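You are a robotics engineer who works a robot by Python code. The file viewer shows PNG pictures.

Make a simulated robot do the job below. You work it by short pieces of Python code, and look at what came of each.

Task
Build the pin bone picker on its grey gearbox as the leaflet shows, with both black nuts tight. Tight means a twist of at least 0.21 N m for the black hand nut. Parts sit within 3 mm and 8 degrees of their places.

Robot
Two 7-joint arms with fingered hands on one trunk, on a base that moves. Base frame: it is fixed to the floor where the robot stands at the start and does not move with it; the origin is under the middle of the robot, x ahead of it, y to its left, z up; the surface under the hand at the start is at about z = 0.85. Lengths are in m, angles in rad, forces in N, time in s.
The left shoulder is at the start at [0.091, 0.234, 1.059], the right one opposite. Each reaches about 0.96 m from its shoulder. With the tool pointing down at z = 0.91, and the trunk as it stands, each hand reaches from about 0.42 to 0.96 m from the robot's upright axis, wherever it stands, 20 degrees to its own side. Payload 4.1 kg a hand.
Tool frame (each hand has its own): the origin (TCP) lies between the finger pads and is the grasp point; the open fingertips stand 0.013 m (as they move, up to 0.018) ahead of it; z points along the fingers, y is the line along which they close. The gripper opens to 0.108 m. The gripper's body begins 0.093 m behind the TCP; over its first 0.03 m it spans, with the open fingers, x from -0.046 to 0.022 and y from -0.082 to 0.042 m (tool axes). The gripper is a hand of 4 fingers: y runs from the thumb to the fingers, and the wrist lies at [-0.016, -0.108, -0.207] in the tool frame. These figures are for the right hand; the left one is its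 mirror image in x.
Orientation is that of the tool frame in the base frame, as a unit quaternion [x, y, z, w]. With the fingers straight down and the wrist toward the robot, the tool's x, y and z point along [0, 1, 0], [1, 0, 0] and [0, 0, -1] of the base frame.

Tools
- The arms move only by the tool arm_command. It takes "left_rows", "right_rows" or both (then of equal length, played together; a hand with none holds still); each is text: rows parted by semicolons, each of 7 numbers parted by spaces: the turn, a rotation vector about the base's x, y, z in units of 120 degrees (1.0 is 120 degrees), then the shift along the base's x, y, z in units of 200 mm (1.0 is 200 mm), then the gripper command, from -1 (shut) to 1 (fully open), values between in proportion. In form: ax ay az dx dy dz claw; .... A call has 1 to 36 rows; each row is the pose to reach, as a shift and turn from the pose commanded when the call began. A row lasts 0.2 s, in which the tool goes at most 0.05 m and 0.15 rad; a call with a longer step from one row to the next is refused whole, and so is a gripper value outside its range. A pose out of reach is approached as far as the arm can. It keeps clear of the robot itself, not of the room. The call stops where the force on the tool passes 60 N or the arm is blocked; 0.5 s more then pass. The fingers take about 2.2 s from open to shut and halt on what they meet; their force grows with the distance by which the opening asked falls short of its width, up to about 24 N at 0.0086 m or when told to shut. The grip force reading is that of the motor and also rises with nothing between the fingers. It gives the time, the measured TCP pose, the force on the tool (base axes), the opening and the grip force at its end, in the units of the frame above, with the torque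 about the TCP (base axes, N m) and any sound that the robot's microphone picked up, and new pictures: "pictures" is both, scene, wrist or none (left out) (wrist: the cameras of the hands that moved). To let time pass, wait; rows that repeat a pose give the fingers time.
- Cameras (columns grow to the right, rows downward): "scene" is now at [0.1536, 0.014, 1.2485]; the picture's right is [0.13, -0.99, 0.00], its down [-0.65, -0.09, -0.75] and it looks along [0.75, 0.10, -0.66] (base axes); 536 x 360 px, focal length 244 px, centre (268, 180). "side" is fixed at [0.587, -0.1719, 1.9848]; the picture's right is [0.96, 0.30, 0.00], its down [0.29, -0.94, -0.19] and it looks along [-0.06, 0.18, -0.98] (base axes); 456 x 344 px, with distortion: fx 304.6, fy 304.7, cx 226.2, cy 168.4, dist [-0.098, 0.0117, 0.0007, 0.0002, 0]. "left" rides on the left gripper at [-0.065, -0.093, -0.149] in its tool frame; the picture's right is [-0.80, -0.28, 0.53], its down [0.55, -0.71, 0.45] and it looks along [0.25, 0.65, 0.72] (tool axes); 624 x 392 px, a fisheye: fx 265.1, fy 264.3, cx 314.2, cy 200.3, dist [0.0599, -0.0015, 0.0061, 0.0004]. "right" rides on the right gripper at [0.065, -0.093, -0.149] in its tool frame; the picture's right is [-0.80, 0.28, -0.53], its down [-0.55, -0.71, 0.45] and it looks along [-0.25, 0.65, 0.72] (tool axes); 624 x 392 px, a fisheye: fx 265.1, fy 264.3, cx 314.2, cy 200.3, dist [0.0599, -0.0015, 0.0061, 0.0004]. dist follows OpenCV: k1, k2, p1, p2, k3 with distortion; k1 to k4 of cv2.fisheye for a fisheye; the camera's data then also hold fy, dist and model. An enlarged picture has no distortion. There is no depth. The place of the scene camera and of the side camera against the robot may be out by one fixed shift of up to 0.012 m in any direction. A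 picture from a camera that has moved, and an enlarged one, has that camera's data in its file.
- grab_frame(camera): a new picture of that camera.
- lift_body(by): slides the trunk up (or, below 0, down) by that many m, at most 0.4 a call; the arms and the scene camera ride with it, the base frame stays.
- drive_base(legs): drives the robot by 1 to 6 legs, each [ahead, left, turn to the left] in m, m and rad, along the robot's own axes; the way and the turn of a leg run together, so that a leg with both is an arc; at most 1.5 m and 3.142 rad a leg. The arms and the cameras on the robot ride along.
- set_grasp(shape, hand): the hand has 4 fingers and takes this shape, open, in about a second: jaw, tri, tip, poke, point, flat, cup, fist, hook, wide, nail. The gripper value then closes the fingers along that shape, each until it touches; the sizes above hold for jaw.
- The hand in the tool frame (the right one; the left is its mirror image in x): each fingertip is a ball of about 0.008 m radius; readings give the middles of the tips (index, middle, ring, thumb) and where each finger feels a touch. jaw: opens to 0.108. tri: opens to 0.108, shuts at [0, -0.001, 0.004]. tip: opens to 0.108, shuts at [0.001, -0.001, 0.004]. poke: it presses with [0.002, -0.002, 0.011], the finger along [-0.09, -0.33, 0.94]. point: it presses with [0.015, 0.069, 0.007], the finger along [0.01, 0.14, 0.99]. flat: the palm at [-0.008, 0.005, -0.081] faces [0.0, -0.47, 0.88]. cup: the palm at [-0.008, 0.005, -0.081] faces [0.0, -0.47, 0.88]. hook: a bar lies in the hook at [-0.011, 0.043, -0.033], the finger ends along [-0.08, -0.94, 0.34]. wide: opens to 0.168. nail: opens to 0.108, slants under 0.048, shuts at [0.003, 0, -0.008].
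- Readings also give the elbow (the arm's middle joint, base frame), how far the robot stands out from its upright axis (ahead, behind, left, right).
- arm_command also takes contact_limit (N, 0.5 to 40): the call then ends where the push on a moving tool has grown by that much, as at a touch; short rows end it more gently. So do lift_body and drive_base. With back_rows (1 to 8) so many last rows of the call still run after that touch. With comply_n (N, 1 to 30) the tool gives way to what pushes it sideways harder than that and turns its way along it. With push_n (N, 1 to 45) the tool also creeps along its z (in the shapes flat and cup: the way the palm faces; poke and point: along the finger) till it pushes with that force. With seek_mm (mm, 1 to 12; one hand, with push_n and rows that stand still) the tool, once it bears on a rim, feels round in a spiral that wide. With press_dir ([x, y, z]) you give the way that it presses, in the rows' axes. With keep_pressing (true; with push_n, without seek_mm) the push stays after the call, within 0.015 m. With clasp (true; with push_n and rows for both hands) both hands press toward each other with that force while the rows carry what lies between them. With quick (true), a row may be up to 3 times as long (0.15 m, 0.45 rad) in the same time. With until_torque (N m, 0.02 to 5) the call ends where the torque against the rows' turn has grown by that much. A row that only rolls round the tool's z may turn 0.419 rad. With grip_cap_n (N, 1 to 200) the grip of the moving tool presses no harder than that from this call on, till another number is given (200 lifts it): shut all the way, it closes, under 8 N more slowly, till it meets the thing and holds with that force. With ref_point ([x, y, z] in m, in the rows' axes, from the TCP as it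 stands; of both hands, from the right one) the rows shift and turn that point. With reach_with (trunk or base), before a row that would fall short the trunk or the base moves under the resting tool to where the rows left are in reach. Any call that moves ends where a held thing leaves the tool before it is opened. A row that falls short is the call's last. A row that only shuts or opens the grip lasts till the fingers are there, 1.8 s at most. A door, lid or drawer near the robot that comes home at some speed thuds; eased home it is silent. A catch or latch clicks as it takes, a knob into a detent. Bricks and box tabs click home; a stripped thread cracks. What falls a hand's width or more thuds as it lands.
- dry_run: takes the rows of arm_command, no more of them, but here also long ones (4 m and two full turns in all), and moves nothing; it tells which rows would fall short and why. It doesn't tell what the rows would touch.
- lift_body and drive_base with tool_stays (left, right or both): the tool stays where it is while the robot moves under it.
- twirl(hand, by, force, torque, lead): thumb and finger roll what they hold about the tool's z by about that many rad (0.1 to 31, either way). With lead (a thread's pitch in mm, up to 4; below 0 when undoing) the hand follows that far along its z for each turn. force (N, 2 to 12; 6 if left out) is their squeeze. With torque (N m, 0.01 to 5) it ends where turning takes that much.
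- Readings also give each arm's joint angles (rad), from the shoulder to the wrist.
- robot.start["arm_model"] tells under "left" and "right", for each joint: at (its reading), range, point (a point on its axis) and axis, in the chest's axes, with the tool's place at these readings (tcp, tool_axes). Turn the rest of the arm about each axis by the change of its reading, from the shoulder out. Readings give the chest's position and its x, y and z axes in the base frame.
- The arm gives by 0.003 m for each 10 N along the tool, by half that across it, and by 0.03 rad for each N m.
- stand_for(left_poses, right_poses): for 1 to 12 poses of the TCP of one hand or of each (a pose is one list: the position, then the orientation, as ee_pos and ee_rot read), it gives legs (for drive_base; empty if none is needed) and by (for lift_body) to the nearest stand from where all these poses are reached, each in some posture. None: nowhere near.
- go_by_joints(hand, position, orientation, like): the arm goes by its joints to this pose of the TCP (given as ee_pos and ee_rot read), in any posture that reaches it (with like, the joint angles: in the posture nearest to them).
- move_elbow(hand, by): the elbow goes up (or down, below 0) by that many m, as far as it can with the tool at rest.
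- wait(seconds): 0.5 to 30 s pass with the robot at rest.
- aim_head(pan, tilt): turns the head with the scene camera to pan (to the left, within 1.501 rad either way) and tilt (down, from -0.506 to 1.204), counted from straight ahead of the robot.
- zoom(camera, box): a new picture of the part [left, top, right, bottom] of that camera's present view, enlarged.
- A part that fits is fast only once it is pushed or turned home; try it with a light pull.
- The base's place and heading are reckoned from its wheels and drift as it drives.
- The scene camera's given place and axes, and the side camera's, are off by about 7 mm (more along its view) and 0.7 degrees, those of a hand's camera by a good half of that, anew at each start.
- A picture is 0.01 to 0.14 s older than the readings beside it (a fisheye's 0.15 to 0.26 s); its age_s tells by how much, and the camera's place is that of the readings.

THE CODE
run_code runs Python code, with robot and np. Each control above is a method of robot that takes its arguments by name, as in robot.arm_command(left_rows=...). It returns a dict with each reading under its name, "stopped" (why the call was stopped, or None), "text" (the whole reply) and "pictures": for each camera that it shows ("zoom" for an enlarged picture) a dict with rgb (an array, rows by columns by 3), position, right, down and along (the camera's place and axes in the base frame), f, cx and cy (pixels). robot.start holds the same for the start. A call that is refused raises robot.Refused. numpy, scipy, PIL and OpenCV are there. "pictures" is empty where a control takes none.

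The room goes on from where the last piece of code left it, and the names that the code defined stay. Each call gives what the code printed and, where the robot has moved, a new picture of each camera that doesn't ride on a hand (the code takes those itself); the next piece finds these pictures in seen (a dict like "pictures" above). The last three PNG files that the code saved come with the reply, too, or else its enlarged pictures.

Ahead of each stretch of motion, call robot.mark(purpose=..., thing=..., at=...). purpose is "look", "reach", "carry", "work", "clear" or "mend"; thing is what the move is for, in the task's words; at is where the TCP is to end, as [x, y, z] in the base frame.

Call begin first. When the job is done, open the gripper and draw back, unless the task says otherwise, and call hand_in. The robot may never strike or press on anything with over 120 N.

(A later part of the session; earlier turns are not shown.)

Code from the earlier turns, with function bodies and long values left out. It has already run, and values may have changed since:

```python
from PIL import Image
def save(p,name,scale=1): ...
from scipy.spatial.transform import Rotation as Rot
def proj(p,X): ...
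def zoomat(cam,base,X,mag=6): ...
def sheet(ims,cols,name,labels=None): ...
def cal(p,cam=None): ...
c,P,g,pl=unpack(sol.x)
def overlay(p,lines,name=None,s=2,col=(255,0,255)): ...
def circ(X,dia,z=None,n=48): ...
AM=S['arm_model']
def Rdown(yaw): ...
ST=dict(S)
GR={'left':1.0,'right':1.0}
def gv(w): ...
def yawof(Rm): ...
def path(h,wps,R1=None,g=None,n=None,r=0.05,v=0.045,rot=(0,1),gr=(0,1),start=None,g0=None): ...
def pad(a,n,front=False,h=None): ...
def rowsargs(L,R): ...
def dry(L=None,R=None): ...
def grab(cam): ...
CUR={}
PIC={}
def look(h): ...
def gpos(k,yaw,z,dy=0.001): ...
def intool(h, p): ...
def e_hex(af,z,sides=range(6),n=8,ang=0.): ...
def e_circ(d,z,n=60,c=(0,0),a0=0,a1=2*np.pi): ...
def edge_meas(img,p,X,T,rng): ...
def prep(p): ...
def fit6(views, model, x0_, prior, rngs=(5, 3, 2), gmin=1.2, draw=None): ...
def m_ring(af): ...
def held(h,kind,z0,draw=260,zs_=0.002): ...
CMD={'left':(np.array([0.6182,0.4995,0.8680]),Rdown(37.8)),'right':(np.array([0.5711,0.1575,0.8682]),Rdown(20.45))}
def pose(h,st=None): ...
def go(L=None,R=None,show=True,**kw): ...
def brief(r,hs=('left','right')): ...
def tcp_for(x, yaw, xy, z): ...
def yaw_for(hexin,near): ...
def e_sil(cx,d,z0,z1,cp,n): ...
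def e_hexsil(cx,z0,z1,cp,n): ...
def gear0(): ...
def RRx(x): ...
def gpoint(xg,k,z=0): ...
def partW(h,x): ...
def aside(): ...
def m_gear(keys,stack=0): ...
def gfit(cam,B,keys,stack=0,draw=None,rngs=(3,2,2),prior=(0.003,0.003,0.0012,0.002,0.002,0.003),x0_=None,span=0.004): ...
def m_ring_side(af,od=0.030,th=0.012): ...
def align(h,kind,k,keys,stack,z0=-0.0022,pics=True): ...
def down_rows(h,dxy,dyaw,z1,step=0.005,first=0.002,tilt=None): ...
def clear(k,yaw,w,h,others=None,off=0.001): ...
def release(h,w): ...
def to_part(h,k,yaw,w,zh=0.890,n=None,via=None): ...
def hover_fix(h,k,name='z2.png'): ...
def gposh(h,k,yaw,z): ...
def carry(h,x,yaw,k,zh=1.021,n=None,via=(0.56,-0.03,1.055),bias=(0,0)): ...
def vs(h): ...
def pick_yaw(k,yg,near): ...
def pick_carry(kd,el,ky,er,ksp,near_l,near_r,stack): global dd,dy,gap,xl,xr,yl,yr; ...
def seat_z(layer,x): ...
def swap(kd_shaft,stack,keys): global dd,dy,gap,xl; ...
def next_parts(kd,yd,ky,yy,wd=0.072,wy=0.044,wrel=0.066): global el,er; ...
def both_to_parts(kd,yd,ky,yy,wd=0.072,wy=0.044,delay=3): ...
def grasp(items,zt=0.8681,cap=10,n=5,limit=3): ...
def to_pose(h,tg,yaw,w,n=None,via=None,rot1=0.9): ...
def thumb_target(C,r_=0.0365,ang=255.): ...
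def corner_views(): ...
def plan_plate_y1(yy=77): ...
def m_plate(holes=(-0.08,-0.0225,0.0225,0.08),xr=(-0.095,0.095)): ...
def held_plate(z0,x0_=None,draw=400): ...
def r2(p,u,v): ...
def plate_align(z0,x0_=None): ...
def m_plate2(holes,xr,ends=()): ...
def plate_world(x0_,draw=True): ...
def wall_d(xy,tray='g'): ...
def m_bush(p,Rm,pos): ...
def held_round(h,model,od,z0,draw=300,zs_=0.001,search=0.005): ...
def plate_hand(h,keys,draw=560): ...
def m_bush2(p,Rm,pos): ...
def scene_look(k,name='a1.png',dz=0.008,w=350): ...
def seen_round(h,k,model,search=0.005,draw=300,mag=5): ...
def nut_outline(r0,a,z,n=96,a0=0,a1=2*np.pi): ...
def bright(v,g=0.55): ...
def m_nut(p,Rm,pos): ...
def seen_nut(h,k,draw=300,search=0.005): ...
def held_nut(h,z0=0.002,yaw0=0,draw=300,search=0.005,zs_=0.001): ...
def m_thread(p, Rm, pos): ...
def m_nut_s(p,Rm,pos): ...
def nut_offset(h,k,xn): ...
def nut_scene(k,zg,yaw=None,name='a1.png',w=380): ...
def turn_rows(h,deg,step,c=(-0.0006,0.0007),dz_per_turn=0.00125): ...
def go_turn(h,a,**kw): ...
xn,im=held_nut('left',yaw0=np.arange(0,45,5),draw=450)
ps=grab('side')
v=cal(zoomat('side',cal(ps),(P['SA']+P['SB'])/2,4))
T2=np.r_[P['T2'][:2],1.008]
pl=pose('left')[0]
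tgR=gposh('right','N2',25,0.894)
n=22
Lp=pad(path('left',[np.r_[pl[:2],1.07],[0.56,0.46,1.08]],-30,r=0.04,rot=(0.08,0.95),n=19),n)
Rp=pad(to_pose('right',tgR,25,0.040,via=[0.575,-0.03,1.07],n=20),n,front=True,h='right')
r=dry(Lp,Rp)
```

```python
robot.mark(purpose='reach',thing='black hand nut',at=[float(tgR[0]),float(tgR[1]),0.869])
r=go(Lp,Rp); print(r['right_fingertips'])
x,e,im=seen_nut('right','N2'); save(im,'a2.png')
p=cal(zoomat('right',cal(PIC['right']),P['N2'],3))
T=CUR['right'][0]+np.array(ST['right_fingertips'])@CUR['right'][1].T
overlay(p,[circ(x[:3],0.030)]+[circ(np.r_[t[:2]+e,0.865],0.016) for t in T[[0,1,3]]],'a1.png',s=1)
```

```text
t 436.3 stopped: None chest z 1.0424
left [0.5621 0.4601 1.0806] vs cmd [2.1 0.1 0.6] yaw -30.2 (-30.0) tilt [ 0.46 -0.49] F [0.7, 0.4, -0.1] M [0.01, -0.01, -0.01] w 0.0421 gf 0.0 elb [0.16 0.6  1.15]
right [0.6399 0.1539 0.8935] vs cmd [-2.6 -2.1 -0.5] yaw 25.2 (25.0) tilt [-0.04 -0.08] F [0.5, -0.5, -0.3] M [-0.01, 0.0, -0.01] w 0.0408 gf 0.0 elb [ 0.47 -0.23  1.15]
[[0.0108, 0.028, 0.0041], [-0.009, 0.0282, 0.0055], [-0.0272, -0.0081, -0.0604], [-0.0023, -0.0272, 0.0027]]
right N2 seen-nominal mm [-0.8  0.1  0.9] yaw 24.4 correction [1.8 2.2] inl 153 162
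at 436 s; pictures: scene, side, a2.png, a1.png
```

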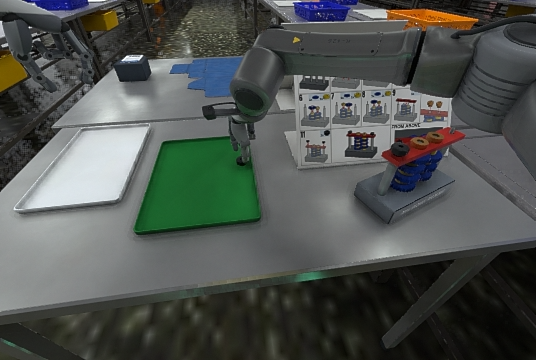

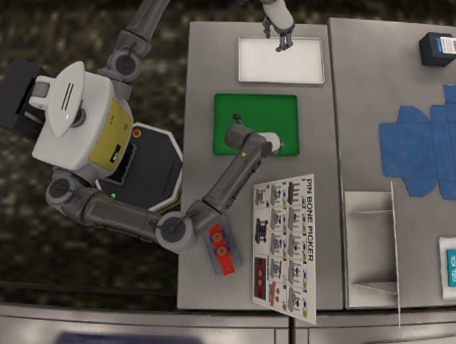

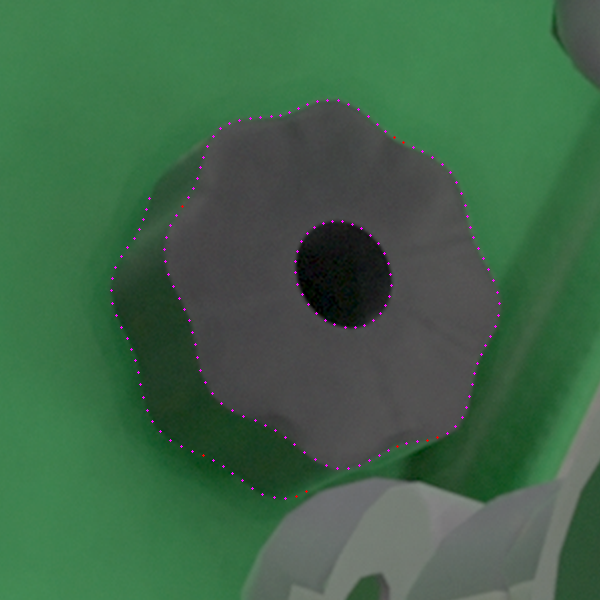

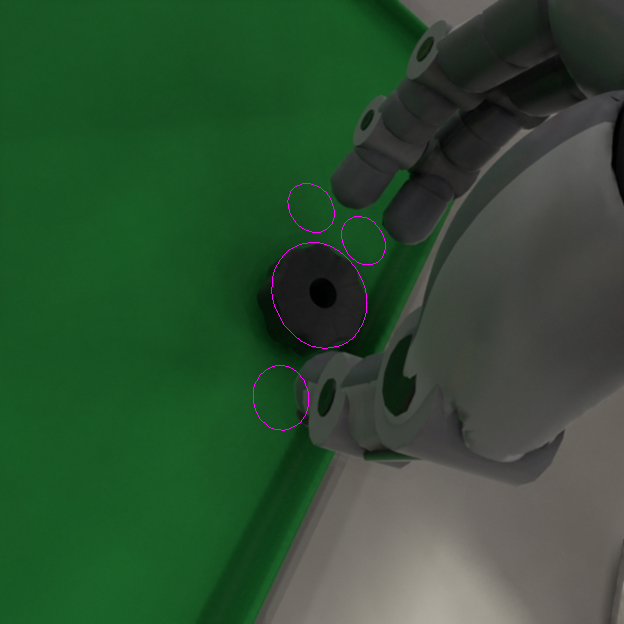

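```python
ok=grasp({'right':('N2',e+0.35*vs('right')[:2])},zt=0.8688,cap=8); print(ST['right_fingertips'])
xn,im=held_nut('right',yaw0=np.arange(-20,25,5),draw=450); save(im,'a1.png')
ps=grab('side'); v=cal(zoomat('side',cal(ps),(P['SA']+P['SB'])/2,4))
overlay(v,[circ(P['SA'],0.028,1.0),circ(P['SB'],0.028,1.0),circ(P['T2'],0.008),circ(P['T1'],0.0086,1.007)],'a3.png',s=2)
```

```text
t 437.7 stopped: None chest z 1.0424
right [0.6428 0.157  0.8678] vs cmd [-0.6 -0.5 -1.2] yaw 25.2 (25.0) tilt [-0.16 -0.07] F [1.1, 0.1, 1.0] M [0.0, 0.03, -0.02] w 0.0408 gf 0.2 elb [ 0.47 -0.22  1.14]
t 439.0 stopped: None chest z 1.0424
right [0.6428 0.157  0.8683] vs cmd [-0.6 -0.4 -0.7] yaw 25.2 (25.0) tilt [-0.12 -0.08] F [-0.06, 0.17, 0.27] M [0.0, -0.03, 0.03] w 0.0215 gf 5.3 elb [ 0.47 -0.22  1.14]
  > right_touch: [[0.0064, 0.0118, 0.0041], [-0.007, 0.0122, 0.0033], -, [-0.0008, -0.0168, 0.0034]]
[[0.0098, 0.0175, 0.0044], [-0.0091, 0.0167, 0.0045], [-0.0271, -0.0085, -0.0611], [-0.0012, -0.0219, 0.003]]
right nut in hand mm [-1.69  0.    1.53] tilt [-0.4 -0.3] yaw -0.7 inl 127 155
at 439 s; pictures: scene, side, a1.png, a3.png
```

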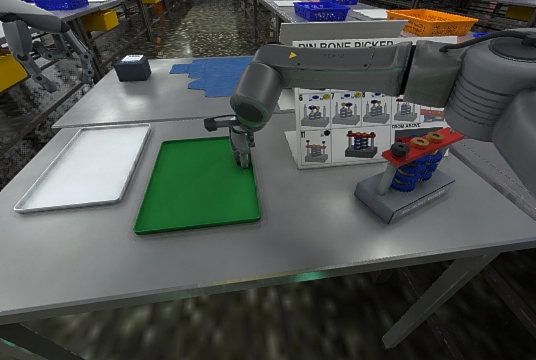

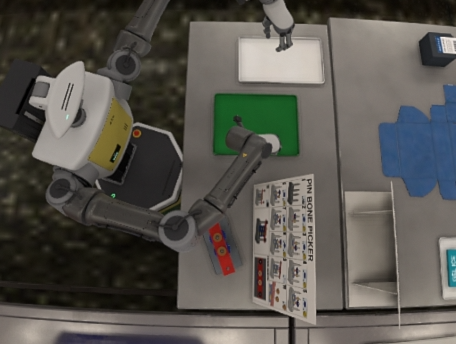

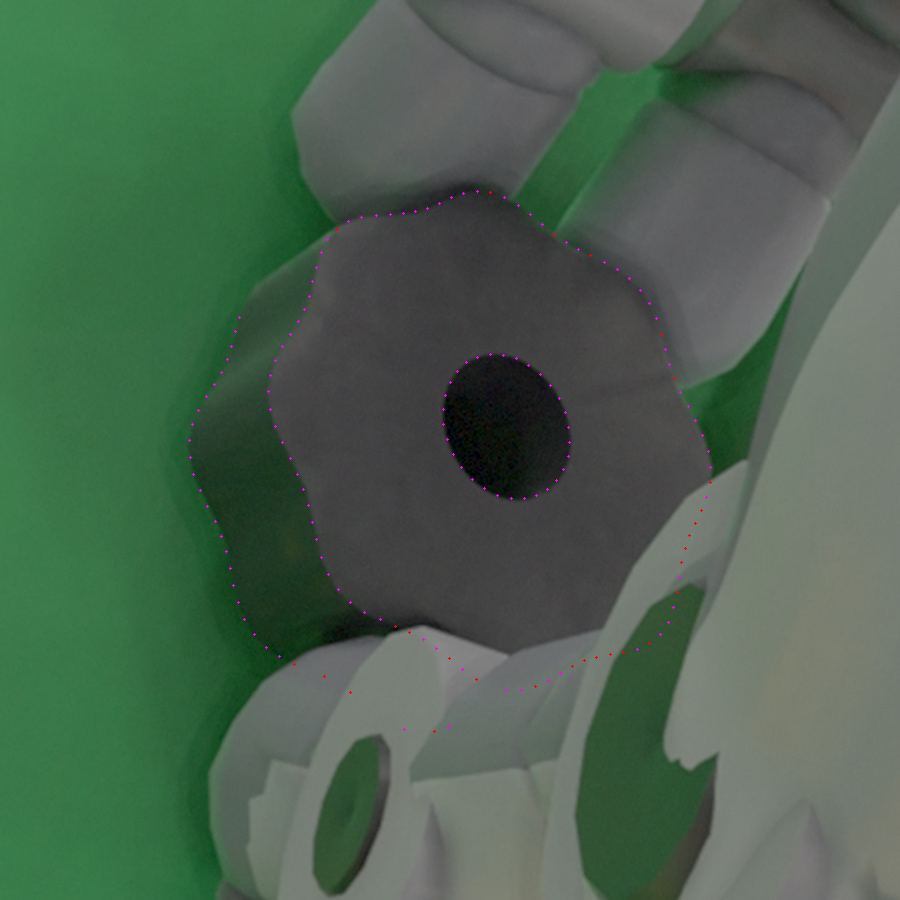

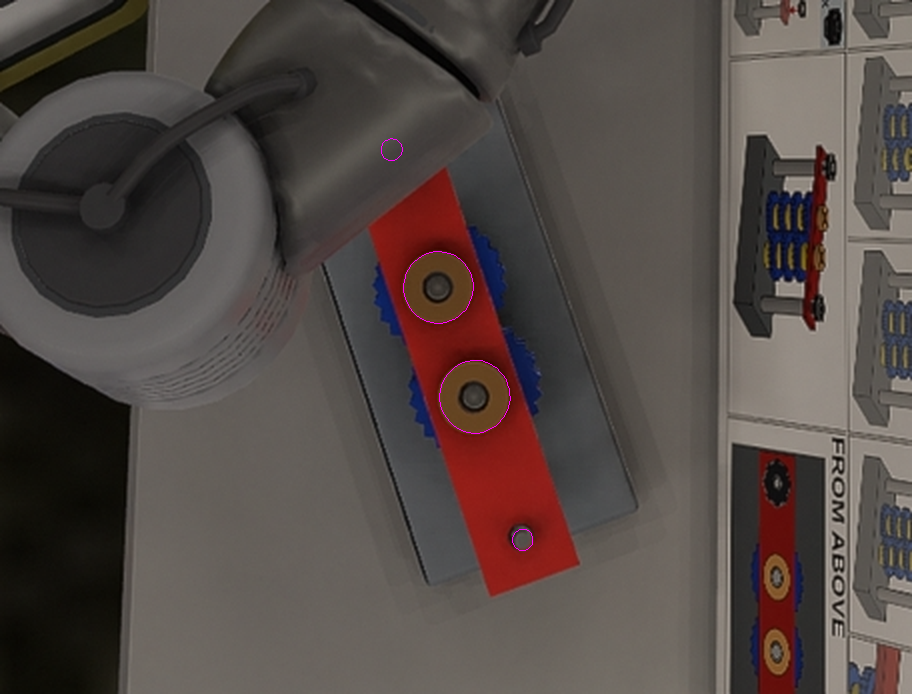

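```python
p=pose('right')[0]
tg=tcp_for(np.array([-0.0012,0.0]),25,P['T2'],1.0235); tg[:2]+=[-0.0007,0.0]
a=path('right',[p+[0,0,0.11],(0.59,-0.01,1.06),tg+[0,0,0.037],tg],25,r=[0.06,0.09,0.03],n=19)
r=dry(None,a)
if 'every row' in r['text']:
    robot.mark(purpose='carry',thing='black hand nut',at=[float(v) for v in np.r_[tg[:2],1.0105]])
    r=go(None,a); print(r['right_fingertips'],r["right joints allow a turn about the tool's z of"] if "right joints allow a turn about the tool's z of" in r else '')
    xn,im=held_nut('right',yaw0=np.arange(-20,25,5),draw=450); save(im,'a2.png')
    C,M=partW('right',xn); print(C)
    pc=grab('scene'); v=bright(cal(zoomat('scene',cal(pc),P['T2']+[0,0,0.01],6)),0.7)
    im2=overlay(v,[circ(P['T2'],0.0059),circ(P['T2'],0.0094,0.990),circ(C,0.0086,C[2]+0.001),circ(C,0.030),circ(P['SB'],0.028,1.0)],s=4)
    uv=(proj(v,P['T2']+[0,0,0.008])[0]*4).astype(int); save(im2[uv[1]-380:uv[1]+380,uv[0]-380:uv[0]+380],'a1.png')
    save(bright(zoomat('right',cal(PIC['right']),P['T2'],3),0.7),'a3.png',1.4)
```

```text
right hand would fall short: row 18 (row 18: joint 7 at its end (1 is at the shoulder); short by 0.007 m and 0.0 rad; another posture of the arm reaches the last pose; with reach_with the robot looks for a place from which the rows are in reach)
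right fingertips at the last pose, as now bent (base frame): [[0.645, -0.278, 1.018], [0.653, -0.295, 1.018], [0.639, -0.322, 1.083], [0.615, -0.304, 1.02]]
at 439 s; pictures: scene, side
```

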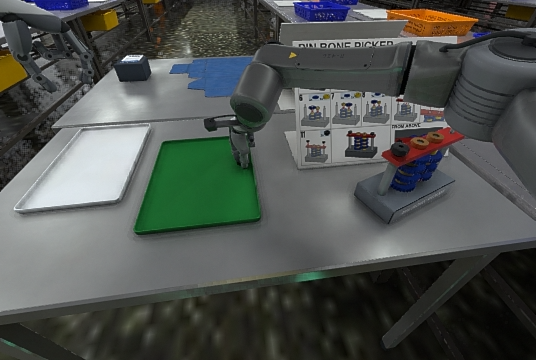

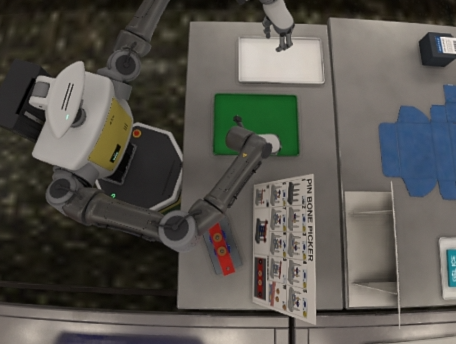

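```python
Y0=12
tg=tcp_for(np.array([-0.0012,0.0]),Y0,P['T2'],1.0235); tg[:2]+=[-0.0007,0.0]
a=path('right',[p+[0,0,0.11],(0.59,-0.01,1.06),tg+[0,0,0.037],tg],Y0,r=[0.06,0.09,0.03],rot=(0.25,0.85),n=19)
b=a+[(np.r_[tg[:2],1.008],Rdown(y),-1) for y in np.arange(Y0,Y0-181,-12)]
print(robot.dry_run(**rowsargs(None,b))['text'].split('\n')[0][:300])
r=dry(None,a)
if 'every row' in r['text']:
    robot.mark(purpose='carry',thing='black hand nut',at=[float(v) for v in np.r_[tg[:2],1.0105]])
    r=go(None,a); print(r['right_fingertips'],r["right joints allow a turn about the tool's z of"] if "right joints allow a turn about the tool's z of" in r else '',r['right_joint angles'])
    xn,im=held_nut('right',yaw0=np.arange(-20,25,5),draw=450); save(im,'a2.png')
    C,M=partW('right',xn); print(C)
    pc=grab('scene'); v=bright(cal(zoomat('scene',cal(pc),P['T2']+[0,0,0.01],6)),0.7)
    im2=overlay(v,[circ(P['T2'],0.0059),circ(P['T2'],0.0094,0.990),circ(C,0.0086,C[2]+0.001),circ(C,0.030),circ(P['SB'],0.028,1.0)],s=4)
    uv=(proj(v,P['T2']+[0,0,0.008])[0]*4).astype(int); save(im2[uv[1]-380:uv[1]+380,uv[0]-380:uv[0]+380],'a1.png')
    save(bright(zoomat('right',cal(PIC['right']),P['T2'],3),0.7),'a3.png',1.4)
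```

```text
right hand would fall short: row 34, 35 (row 34: joint 7 at its end (1 is at the shoulder); short by 0.0 m and 3.142 rad; another posture of the arm reaches the last pose; with reach_with the robot looks for a place from which the rows are in reach)
every row is in reach
right fingertips at the last pose, as now bent (base frame): [[0.649, -0.281, 1.018], [0.653, -0.299, 1.018], [0.632, -0.322, 1.083], [0.613, -0.3, 1.02]]
t 444.1 stopped: None chest z 1.0425
right [ 0.635  -0.294   1.0233] vs cmd [-0.4 -2.  -0.2] yaw 12.2 (12.0) tilt [-0.26  0.15] F [-0.1, 0.3, -0.6] M [0.0, -0.02, 0.0] w 0.023 gf 8.1 elb [ 0.28 -0.55  1.18]
  > right_touch: [[0.0058, 0.0141, 0.004], [-0.0052, 0.0126, 0.0038], -, [-0.0014, -0.0152, 0.0024]]
[[0.0086, 0.0168, 0.0038], [-0.0091, 0.0167, 0.0045], [-0.0271, -0.0041, -0.0714], [-0.0009, -0.021, 0.0027]] [2.967, -0.175] [1.628, 1.438, -1.286, 1.662, -1.504, 1.145, -2.719]
right nut in hand mm [0.08 0.27 2.41] tilt [0.7 0.2] yaw -0.8 inl 116 158
[ 0.635  -0.2937  1.0257]
at 444 s; pictures: scene, side, a2.png, a1.png, a3.png
```

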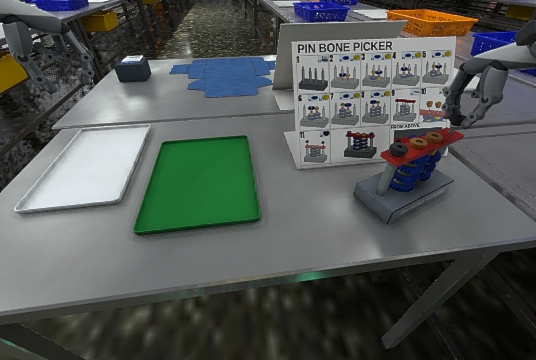

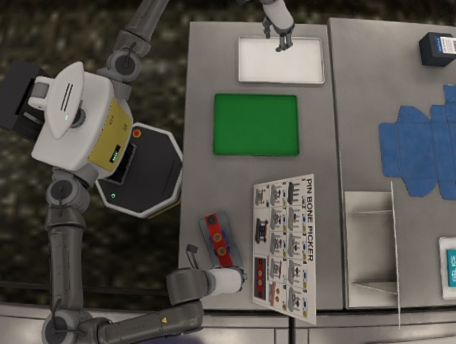

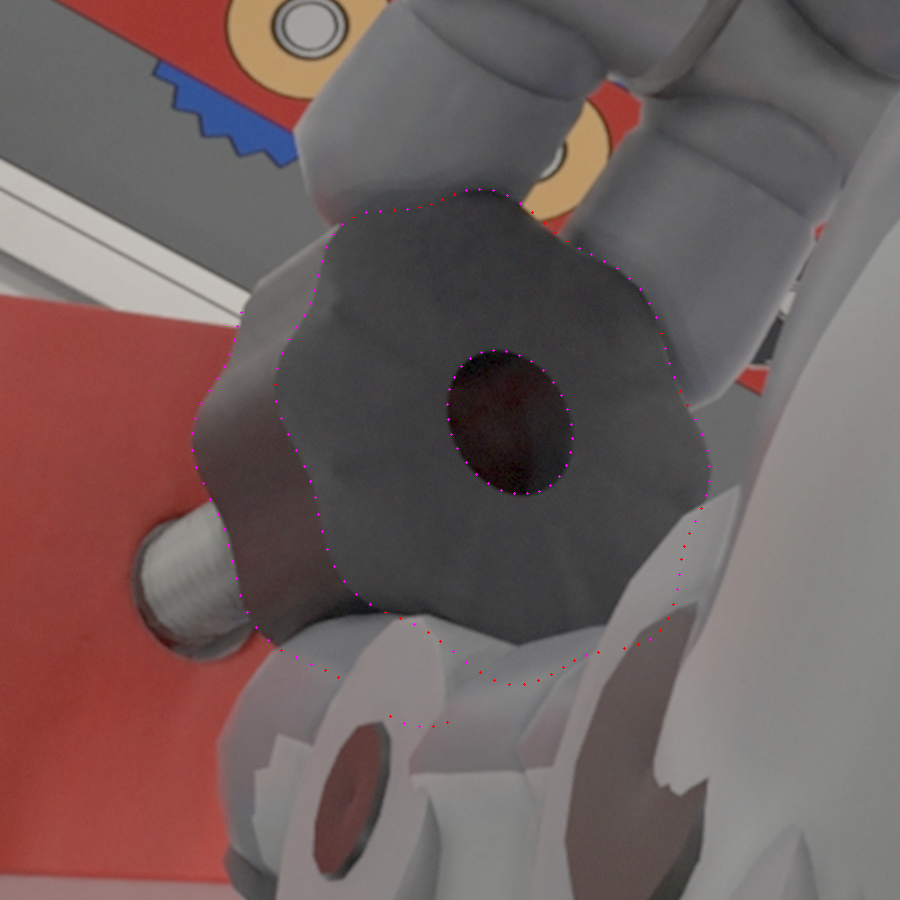

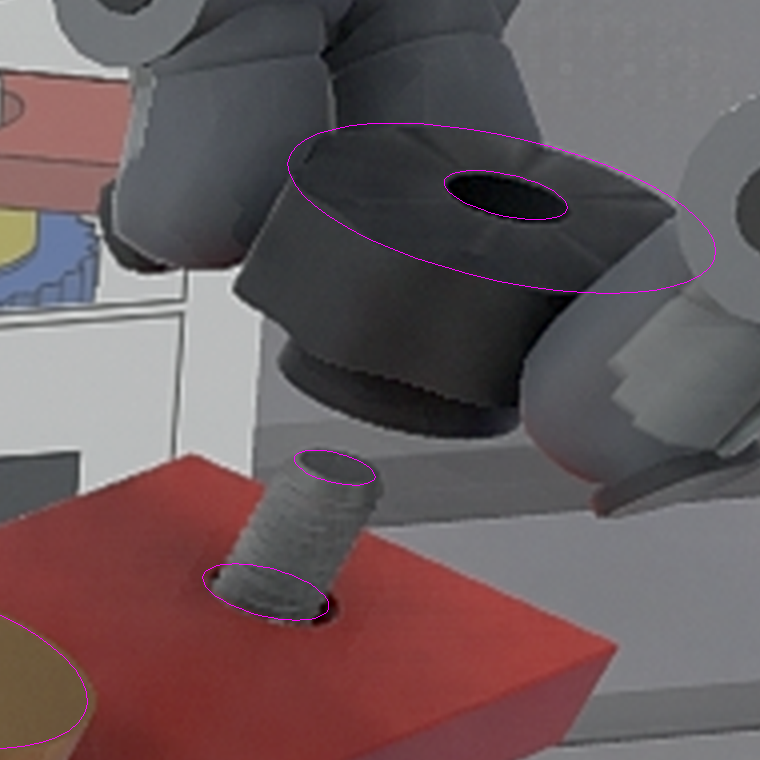

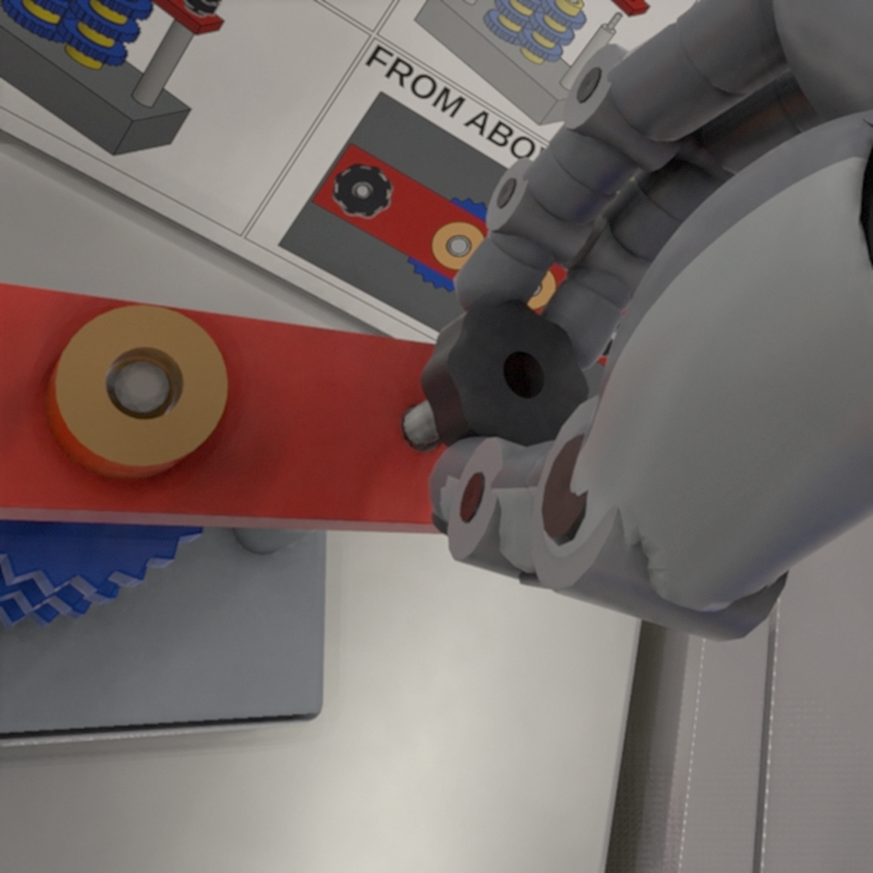

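```python
h='right'; k='T2'
C,M=partW(h,xn); yw=np.arctan2(M[1,0],M[0,0]); pc=grab('scene')
v=bright(cal(zoomat('scene',cal(pc),P[k]+[0,0,0.01],6)),0.6); v['cam']='scene'
xs,ni,nd,p1=fit6([v],m_nut_s,np.r_[C,0,0,yw],[0.002,0.002,0.001,0.01,0.01,0.05],rngs=(4,3,2),gmin=0.6,draw=170)
def m_thr_s(p,Rm,pos):
    cp=Rm.T@(p['position']-pos); a0=np.arctan2(cp[1],cp[0])
    a=[e_sil(0,0.008,-0.002,-0.011,cp,14),e_circ(0.0059,0,24),e_circ(0.008,-0.0012,14,(0,0),a0-1.2,a0+1.2)]
    return np.vstack([i[0] for i in a]),np.vstack([i[1] for i in a])
xt,ni2,nd2,p2=fit6([v],m_thr_s,np.r_[P[k],0,0,0],[0.001,0.001,0.0002,1e-4,1e-4,1e-4],rngs=(2,2),gmin=0.6,draw=170)
print('scene nut',xs[:3],np.degrees(xs[3:5]).round(1),ni,nd,'thread',((xt[:3]-P[k])*1000).round(1),ni2,nd2)
w=cal(zoomat(h,cal(PIC[h]),P[k]+[0,0,0.005],6)); w['cam']=h
def m_hole(p,Rm,pos):
    cp=Rm.T@(p['position']-pos); a0=np.arctan2(cp[1],cp[0]); return e_circ(0.0094,-0.0119,40,(0,0),a0-1.9,a0+1.9)
best=None
for dx in(-0.002,-0.001,0,0.001):
  for dy in(-0.002,-0.001,0,0.001):
    xh,n3,nd3,p3=fit6([w],m_hole,np.r_[P[k]+[dx,dy,0.0008],0,0,0],[0.002,0.002,0.0001,1e-4,1e-4,1e-4],rngs=(4,3,2),gmin=0.6,draw=170)
    if best is None or n3>best[1]: best=(xh,n3,nd3,p3)
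xh,n3,nd3,p3=best
xth,n4,nd4,p4=fit6([w],m_thread,np.r_[xh[:3],0,0,0],[0.001,0.001,0.0001,1e-4,1e-4,1e-4],rngs=(4,3,2),gmin=0.6,draw=170)
print('hand hole',((xh[:3]-P[k])*1000).round(1),n3,nd3,'thread',((xth[:3]-P[k])*1000).round(1),n4,nd4)
sheet([np.array(Image.fromarray(i[0]).resize((520,520),Image.LANCZOS)) for i in(p1,p2,p3,p4)],2,'b3.png')
def rel(views):
    A=[];b=[]
    for cam,Xn,Xt in views:
        d=Xn-cam; d/=np.linalg.norm(d); Pm=np.eye(3)-np.outer(d,d); A.append(Pm); b.append(Pm@(Xn-Xt))
    return np.linalg.lstsq(np.vstack(A),np.concatenate(b),rcond=None)[0]
for nm,ref in(('hole',xh[:3]+[0.0005,0.0002,0]),('thread',xth[:3])):
    print(nm,(rel([(v['position'],xs[:3],xt[:3]),(w['position'],C,ref)])*1000).round(2))
```

```text
scene nut [ 0.6363 -0.2947  1.0249] [ 0.7 -0.5] 128 165 thread [ 0.5 -0.5 -0. ] 53 66
hand hole [-1.4  0.3  0.8] 35 40 thread [ 1.  -0.3  0.8] 18 22
hole [ 1.05 -2.02 23.05]
thread [-1.35 -0.79 24.02]
at 444 s; pictures: b3.png
```

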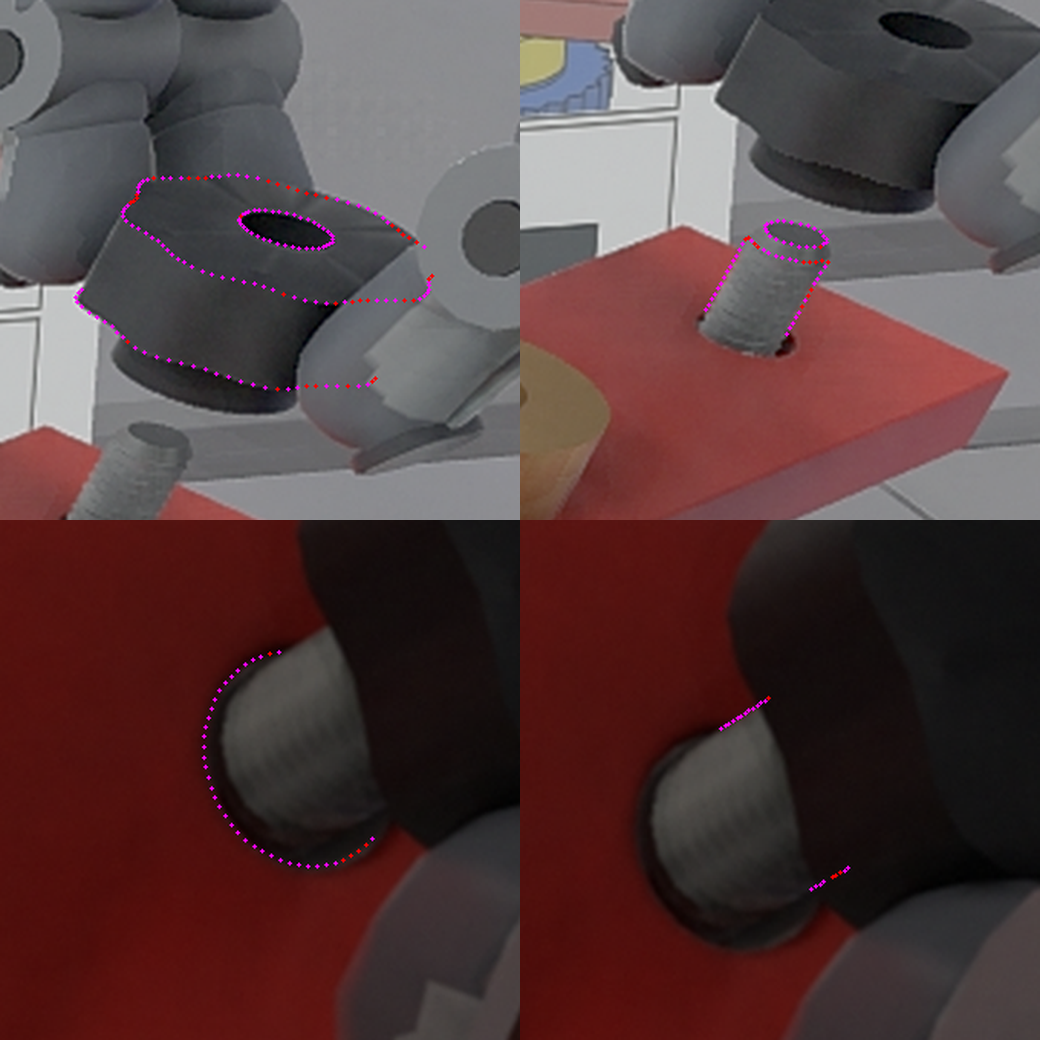

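```python
p,Rm=pose('right'); xy=p[:2]+[-0.0009,0.0017]
r=go(None,[(np.r_[xy,z],Rm,-1) for z in(1.0215,1.020,1.0185)],contact_limit=3)
def nut_rel(h='right',k='T2'):
    xn,im=held_nut(h,yaw0=np.arange(-20,25,5),draw=450)
    C,M=partW(h,xn); yw=np.arctan2(M[1,0],M[0,0]); pc=grab('scene')
    v=bright(cal(zoomat('scene',cal(pc),P[k]+[0,0,0.01],6)),0.6); v['cam']='scene'
    xs,ni,nd,p1=fit6([v],m_nut_s,np.r_[C+[0.0005,-0.0005,-0.0005],0,0,yw],[0.002,0.002,0.001,0.01,0.01,0.05],rngs=(4,3,2),gmin=0.6,draw=170)
    mt=lambda p,Rm,pos:e_sil(0,0.008,-0.003,-0.011,Rm.T@(p['position']-pos),14)
    xt2,ni2,nd2,p2=fit6([v],mt,np.r_[xt[:3],0,0,0],[0.0003,0.0003,0.0001,1e-4,1e-4,1e-4],rngs=(2,2),gmin=0.6,draw=170)
    d=(P[k]-v['position'])[:2]; d/=np.linalg.norm(d); u1=np.array([-d[1],d[0]])
    print('scene nut',xs[:3],ni,nd,'lateral',round((xs[:2]-xt2[:2])@u1*1000,2),u1.round(2),'along',round((xs[:2]-xt2[:2])@d*1000,2))
    w=cal(zoomat(h,cal(PIC[h]),P[k]+[0,0,0.005],6)); w['cam']=h; best=None
    mh=lambda p,Rm,pos:e_circ(0.0094,-0.0119,40,(0,0),np.arctan2(*(Rm.T@(p['position']-pos))[[1,0]])-1.3,np.arctan2(*(Rm.T@(p['position']-pos))[[1,0]])+1.3)
    for dx in(-0.003,-0.002,-0.001,0,0.001):
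        for dy in(-0.002,-0.001,0,0.001,0.002):
            xh,n3,nd3,p3=fit6([w],mh,np.r_[P[k]+[dx,dy,0.0008],0,0,0],[0.002,0.002,0.0001,1e-4,1e-4,1e-4],rngs=(4,3,2),gmin=0.6,draw=170)
            if best is None or n3>best[1]: best=(xh,n3,nd3,p3)
    xh,n3,nd3,p3=best; o=rel([(v['position'],xs[:3],xt2[:3]),(w['position'],C,xh[:3]+[0.0005,0.0002,0])])
    print('hole',((xh[:3]-P[k])*1000).round(1),n3,nd3,'nut - thread mm',(o*1000).round(2))
    sheet([np.array(Image.fromarray(i[0]).resize((520,520),Image.LANCZOS)) for i in(p1,p3)],2,'b3.png'); return o
o=nut_rel()
```

```text
t 445.2 stopped: None chest z 1.0425
right [ 0.6337 -0.2922  1.0198] vs cmd [-0.8 -1.9  1.3] yaw 12.2 (12.0) tilt [-0.22  0.06] F [0.4, -0.5, 0.1] M [-0.01, -0.01, 0.01] w 0.0223 gf 5.6 elb [ 0.28 -0.55  1.18]
  > right_touch: [[0.0066, 0.0137, 0.0049], [-0.0053, 0.0116, 0.0044], -, [-0.0005, -0.0152, 0.0029]]
right nut in hand mm [0.7  0.61 2.16] tilt [-0.7  0.4] yaw -0.2 inl 110 157
scene nut [ 0.6358 -0.2919  1.0204] 132 165 lateral 0.91 [0.53 0.85] along -0.1
hole [-1.3 -0.4  0.8] 38 40 nut - thread mm [ 0.69  0.72 18.44]
at 445 s; pictures: scene, side, b3.png
```

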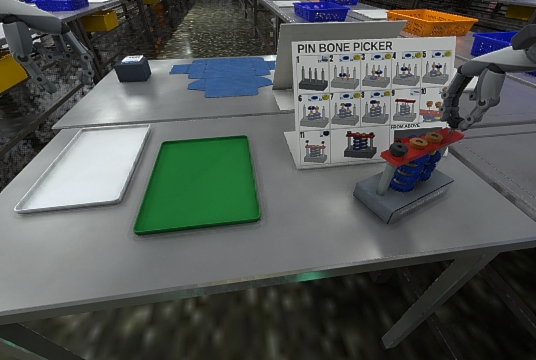

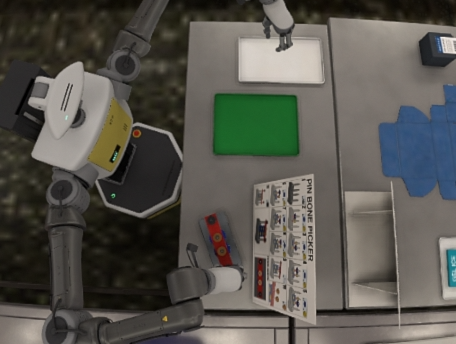

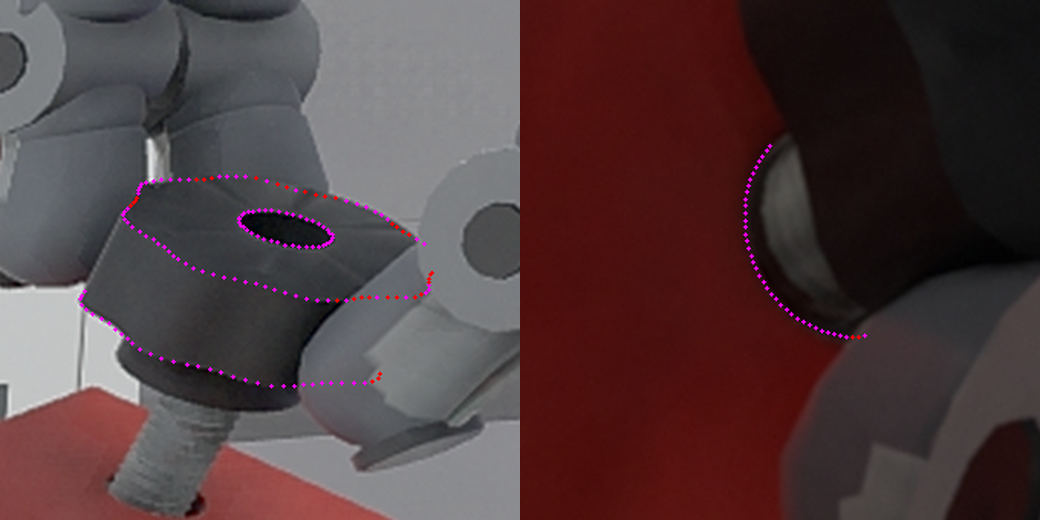

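```python
p,Rm=pose('right'); xy=p[:2]+[-0.00055,-0.0006]
a=[(np.r_[xy,z],Rm,-1) for z in np.arange(1.0178,1.0065,-0.001)]
r=go(None,a,contact_limit=2.5); print(r['right_fingertips'],CMD['right'][0])
xn,im=held_nut('right',yaw0=np.arange(-20,25,5),draw=450); save(im,'a2.png')
xs=nut_scene('T2',1.011)
```

```text
t 448.0 stopped: stopped in row 12 (right hand): the force on the tool changed by as much as was asked; the commanded pose now lies on the row's line, as far along as the tool got chest z 1.0425
right [ 0.6325 -0.293   1.0095] vs cmd [-1.4 -2.2  0. ] yaw 12.2 (12.0) tilt [-0.27  0.12] F [0.8, -0.2, 0.1] M [-0.01, -0.03, 0.03] w 0.0221 gf 7.0 elb [ 0.28 -0.55  1.18]
  > right_touch: [[0.0059, 0.0133, 0.0041], [-0.006, 0.0119, 0.0042], -, [-0.0007, -0.0148, 0.0035]]
[[0.0103, 0.0176, 0.0044], [-0.0094, 0.0175, 0.0046], [-0.0276, -0.005, -0.0715], [-0.0009, -0.021, 0.0027]] [ 0.6339 -0.2908  1.0095]
right nut in hand mm [0.38 0.17 1.94] tilt [-0.1 -0.4] yaw -0.1 inl 113 156
T2 scene: nut top z 1.0110 xy vs post [ 0.1 -0.2] tilt [-0.1 -0.3] hollow yaw 12.2 inl 128 165
at 448 s; pictures: scene, side, a2.png, a1.png
```

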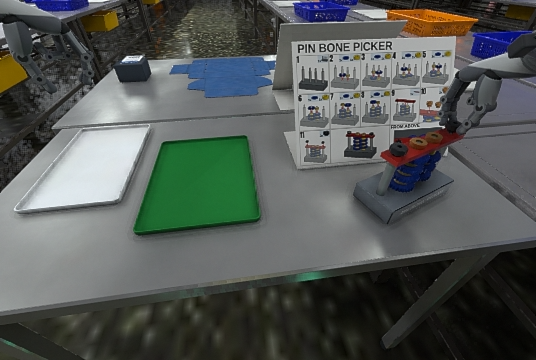

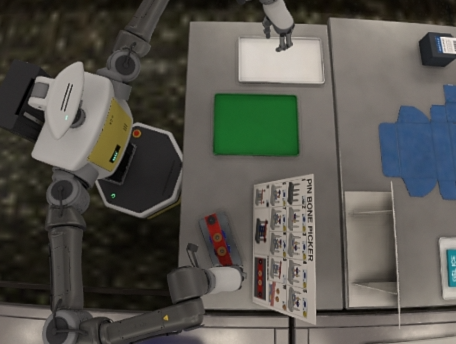

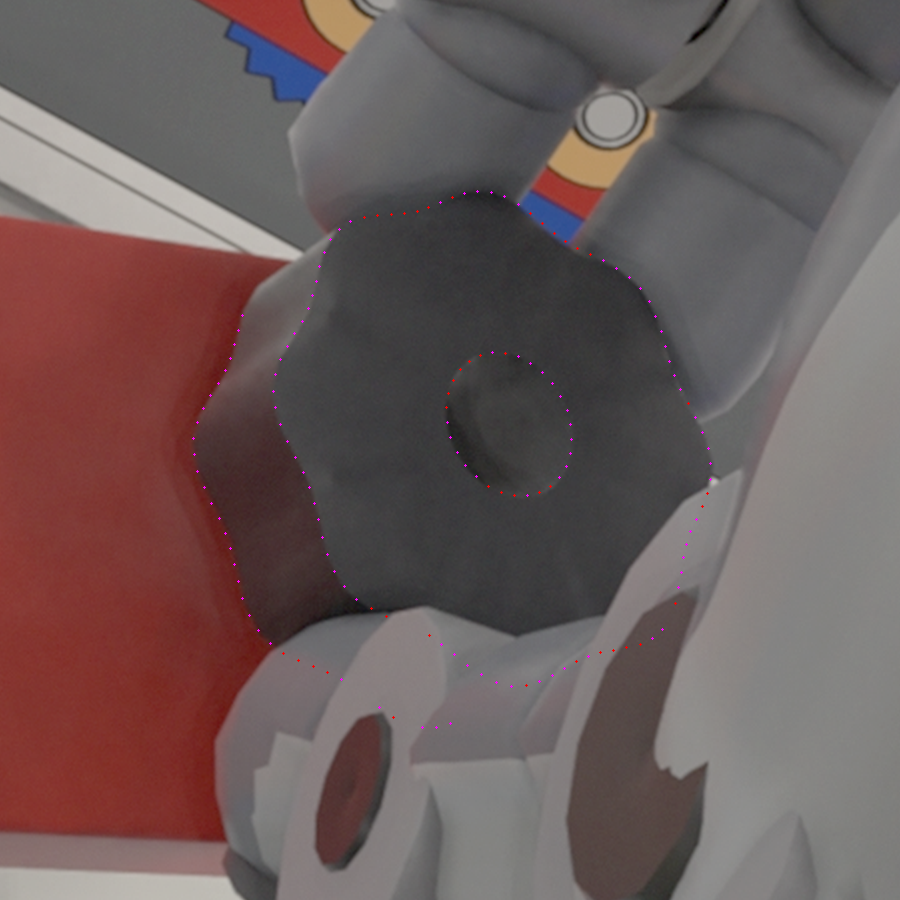

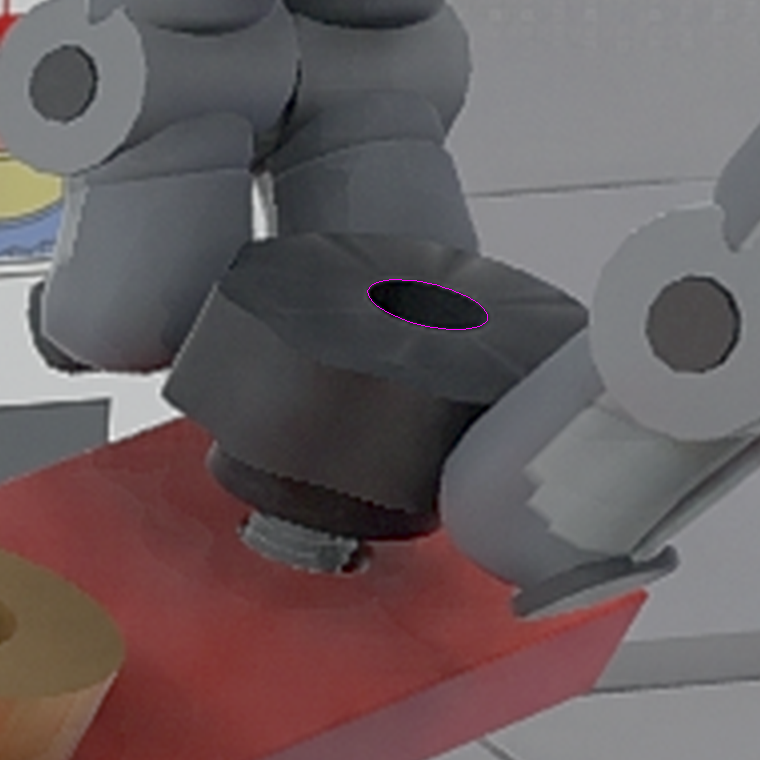

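```python
def steps(total,mx):
    n=int(np.ceil(abs(total)/mx))+2; w=np.ones(n); w[0]=w[-1]=0.33; w[1]=w[-2]=0.72
    return np.cumsum(w/w.sum())*total
def roll_rows(h,deg,mx,g=None,dz=0):
    p,Rm=pose(h); g=GR[h] if g is None else g
    return [(p+[0,0,dz*s/deg],Rot.from_rotvec([0,0,np.radians(s)]).as_matrix()@Rm,g) for s in steps(deg,mx)]
robot.mark(purpose='work',thing='black hand nut',at=[float(v) for v in np.r_[pose('right')[0][:2],1.0045]])
a=roll_rows('right',-150,8.2,dz=-0.00052); print(len(a))
r=go_turn('right',a,until_torque=0.2); print(r['right_joint angles'])
xn,im=held_nut('right',yaw0=np.arange(-20,25,5),draw=450); save(im,'a2.png')
xs=nut_scene('T2',1.0105); TURNED=150
```

```text
21
t 452.6 stopped: None chest z 1.0436
right [ 0.6331 -0.2925  1.0097] vs cmd [-0.8 -1.7  0.7] yaw -137.6 (-138.0) tilt [-0.22 -0.51] F [-5.1, -1.5, -1.1] M [-0.03, 0.04, 0.04] w 0.0226 gf 7.8 elb [ 0.4  -0.35  1.26]
  > right_touch: [[0.0069, 0.0137, 0.0045], [-0.0052, 0.0141, 0.0037], -, [0.0, -0.0141, 0.003]]
[2.053, 0.831, -2.164, 1.025, -1.042, 2.014, -0.454]
right nut in hand mm [1.55 0.33 1.97] tilt [-0.1  0.1] yaw 3.4 inl 116 155
T2 scene: nut top z 1.0107 xy vs post [ 0.1 -0.2] tilt [-0.  -0.3] hollow yaw 1.4 inl 140 172
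at 453 s; pictures: scene, side, a2.png, a1.png
```

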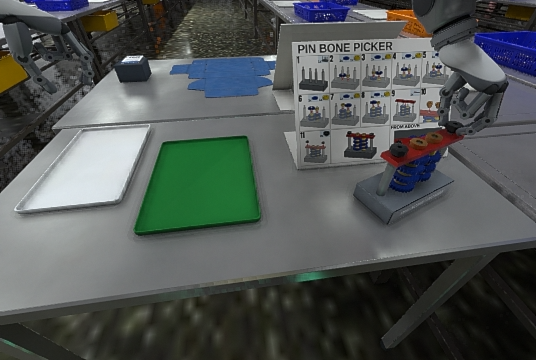

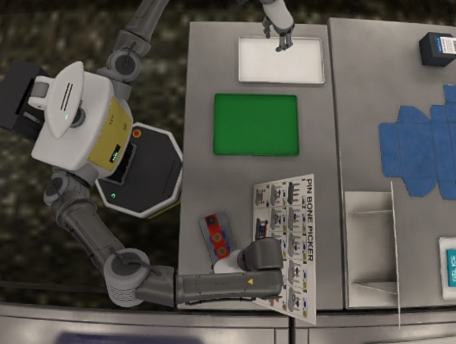

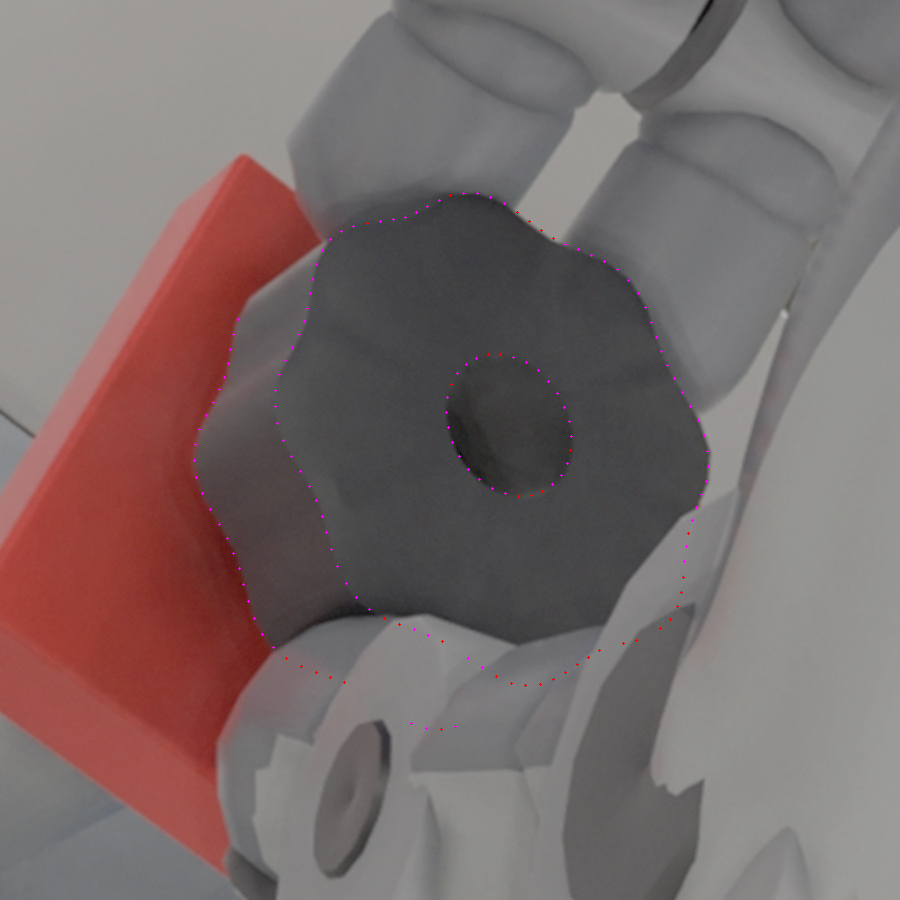

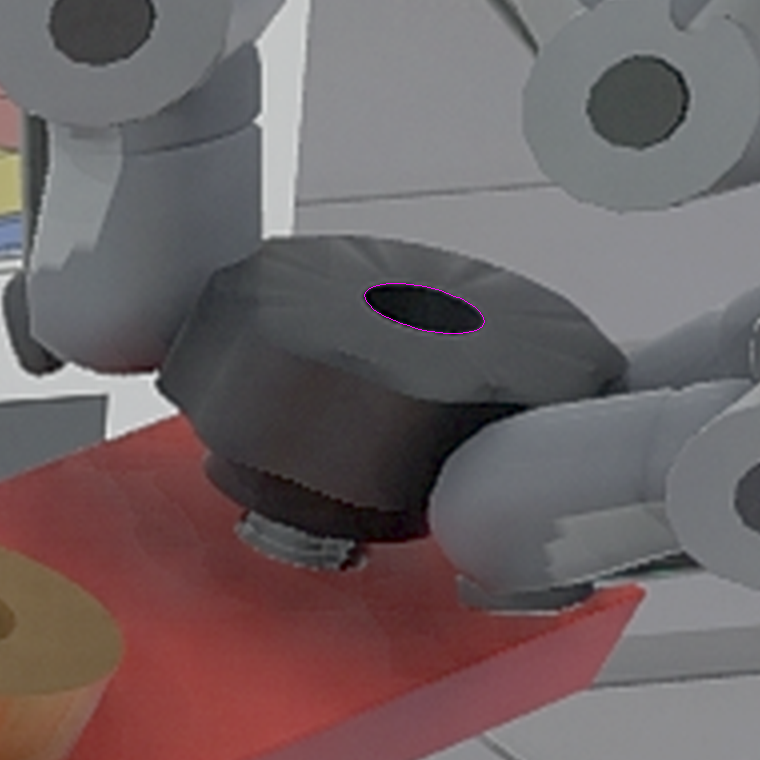

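```python
P0=np.array([0.6339,-0.2908]); Z0=1.0095; SH=np.array([-0.0009,-0.0003]); YA,YB=17.,-128.
def hp(yaw,turned):
    return np.r_[P0+SH*(1-np.cos(np.radians(yaw-12)))/1.866,Z0-0.00125*min(turned,1480)/360]
def regrip(yto,turned,cap=8,mx=8.4):
    p,Rm=pose('right'); y0=yawof(Rm); a=[(p,Rm,gv(0.040))]; S=steps(yto-y0,mx)
    for i,s in enumerate(S):
        q=hp(y0+s,turned); f=s/S[-1]; q=q+(p-hp(y0,turned))*(1-f)
        a.append((q,Rdown(y0+s),gv(0.040) if i<len(S)-1 else gv(0.036)))
    a.append((a[-1][0],a[-1][1],-1))
    return go(None,a,grip_cap_n=cap)
def stroke(yto,turned,tq=0.15,mx=8.4):
    y0=yawof(pose('right')[1]); a=[(hp(y0+s,turned-s),Rdown(y0+s),-1) for s in steps(yto-y0,mx)]
    return go_turn('right',a,until_torque=tq)
MX=13
try:
    r=regrip(YA,TURNED,mx=MX)
except robot.Refused as ex:
    print('refused',ex); MX=8.4; r=regrip(YA,TURNED,mx=MX)
xs=nut_scene('T2',1.0105)
r=stroke(YB,TURNED,mx=min(MX,11)); TURNED+=YA-YB
xs=nut_scene('T2',1.010)
xn,im=held_nut('right',yaw0=np.arange(-20,25,5),draw=450); save(im,'a2.png')
```

```text
t 459.1 stopped: None chest z 1.0443
right [ 0.6319 -0.2928  1.0073] vs cmd [-2.  -2.  -1.6] yaw 17.0 (17.0) tilt [-0.2  -0.03] F [0.5, 0.1, 0.0] M [-0.04, -0.03, 0.01] w 0.0222 gf 5.9 elb [ 0.26 -0.53  1.24]
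  > right_touch: [[0.0071, 0.0106, 0.0046], [-0.006, 0.0112, 0.0046], -, [-0.0023, -0.0161, 0.003]]
T2 scene: nut top z 1.0106 xy vs post [ 0.1 -0.2] tilt [-0.2 -0.3] hollow yaw 1.4 inl 143 171
t 462.8 stopped: None chest z 1.042
right [ 0.6318 -0.2942  1.0082] vs cmd [-1.2 -3.1 -0.3] yaw -127.9 (-128.0) tilt [-0.07 -0.13] F [1.5, -4.2, 0.2] M [-0.04, -0.05, -0.01] w 0.0211 gf 8.6 elb [ 0.39 -0.36  1.27]
  > right_touch: [[0.0078, 0.0116, 0.004], [-0.008, 0.0112, 0.0037], -, [-0.0023, -0.0165, 0.0028]]
T2 scene: nut top z 1.0101 xy vs post [-0.1 -0.3] tilt [-0.1 -0.2] hollow yaw 37.6 inl 148 172
right nut in hand mm [-0.13  0.16  2.73] tilt [0.5 0.2] yaw -14.6 inl 117 153
at 463 s; pictures: scene, side, a1.png, a2.png
```

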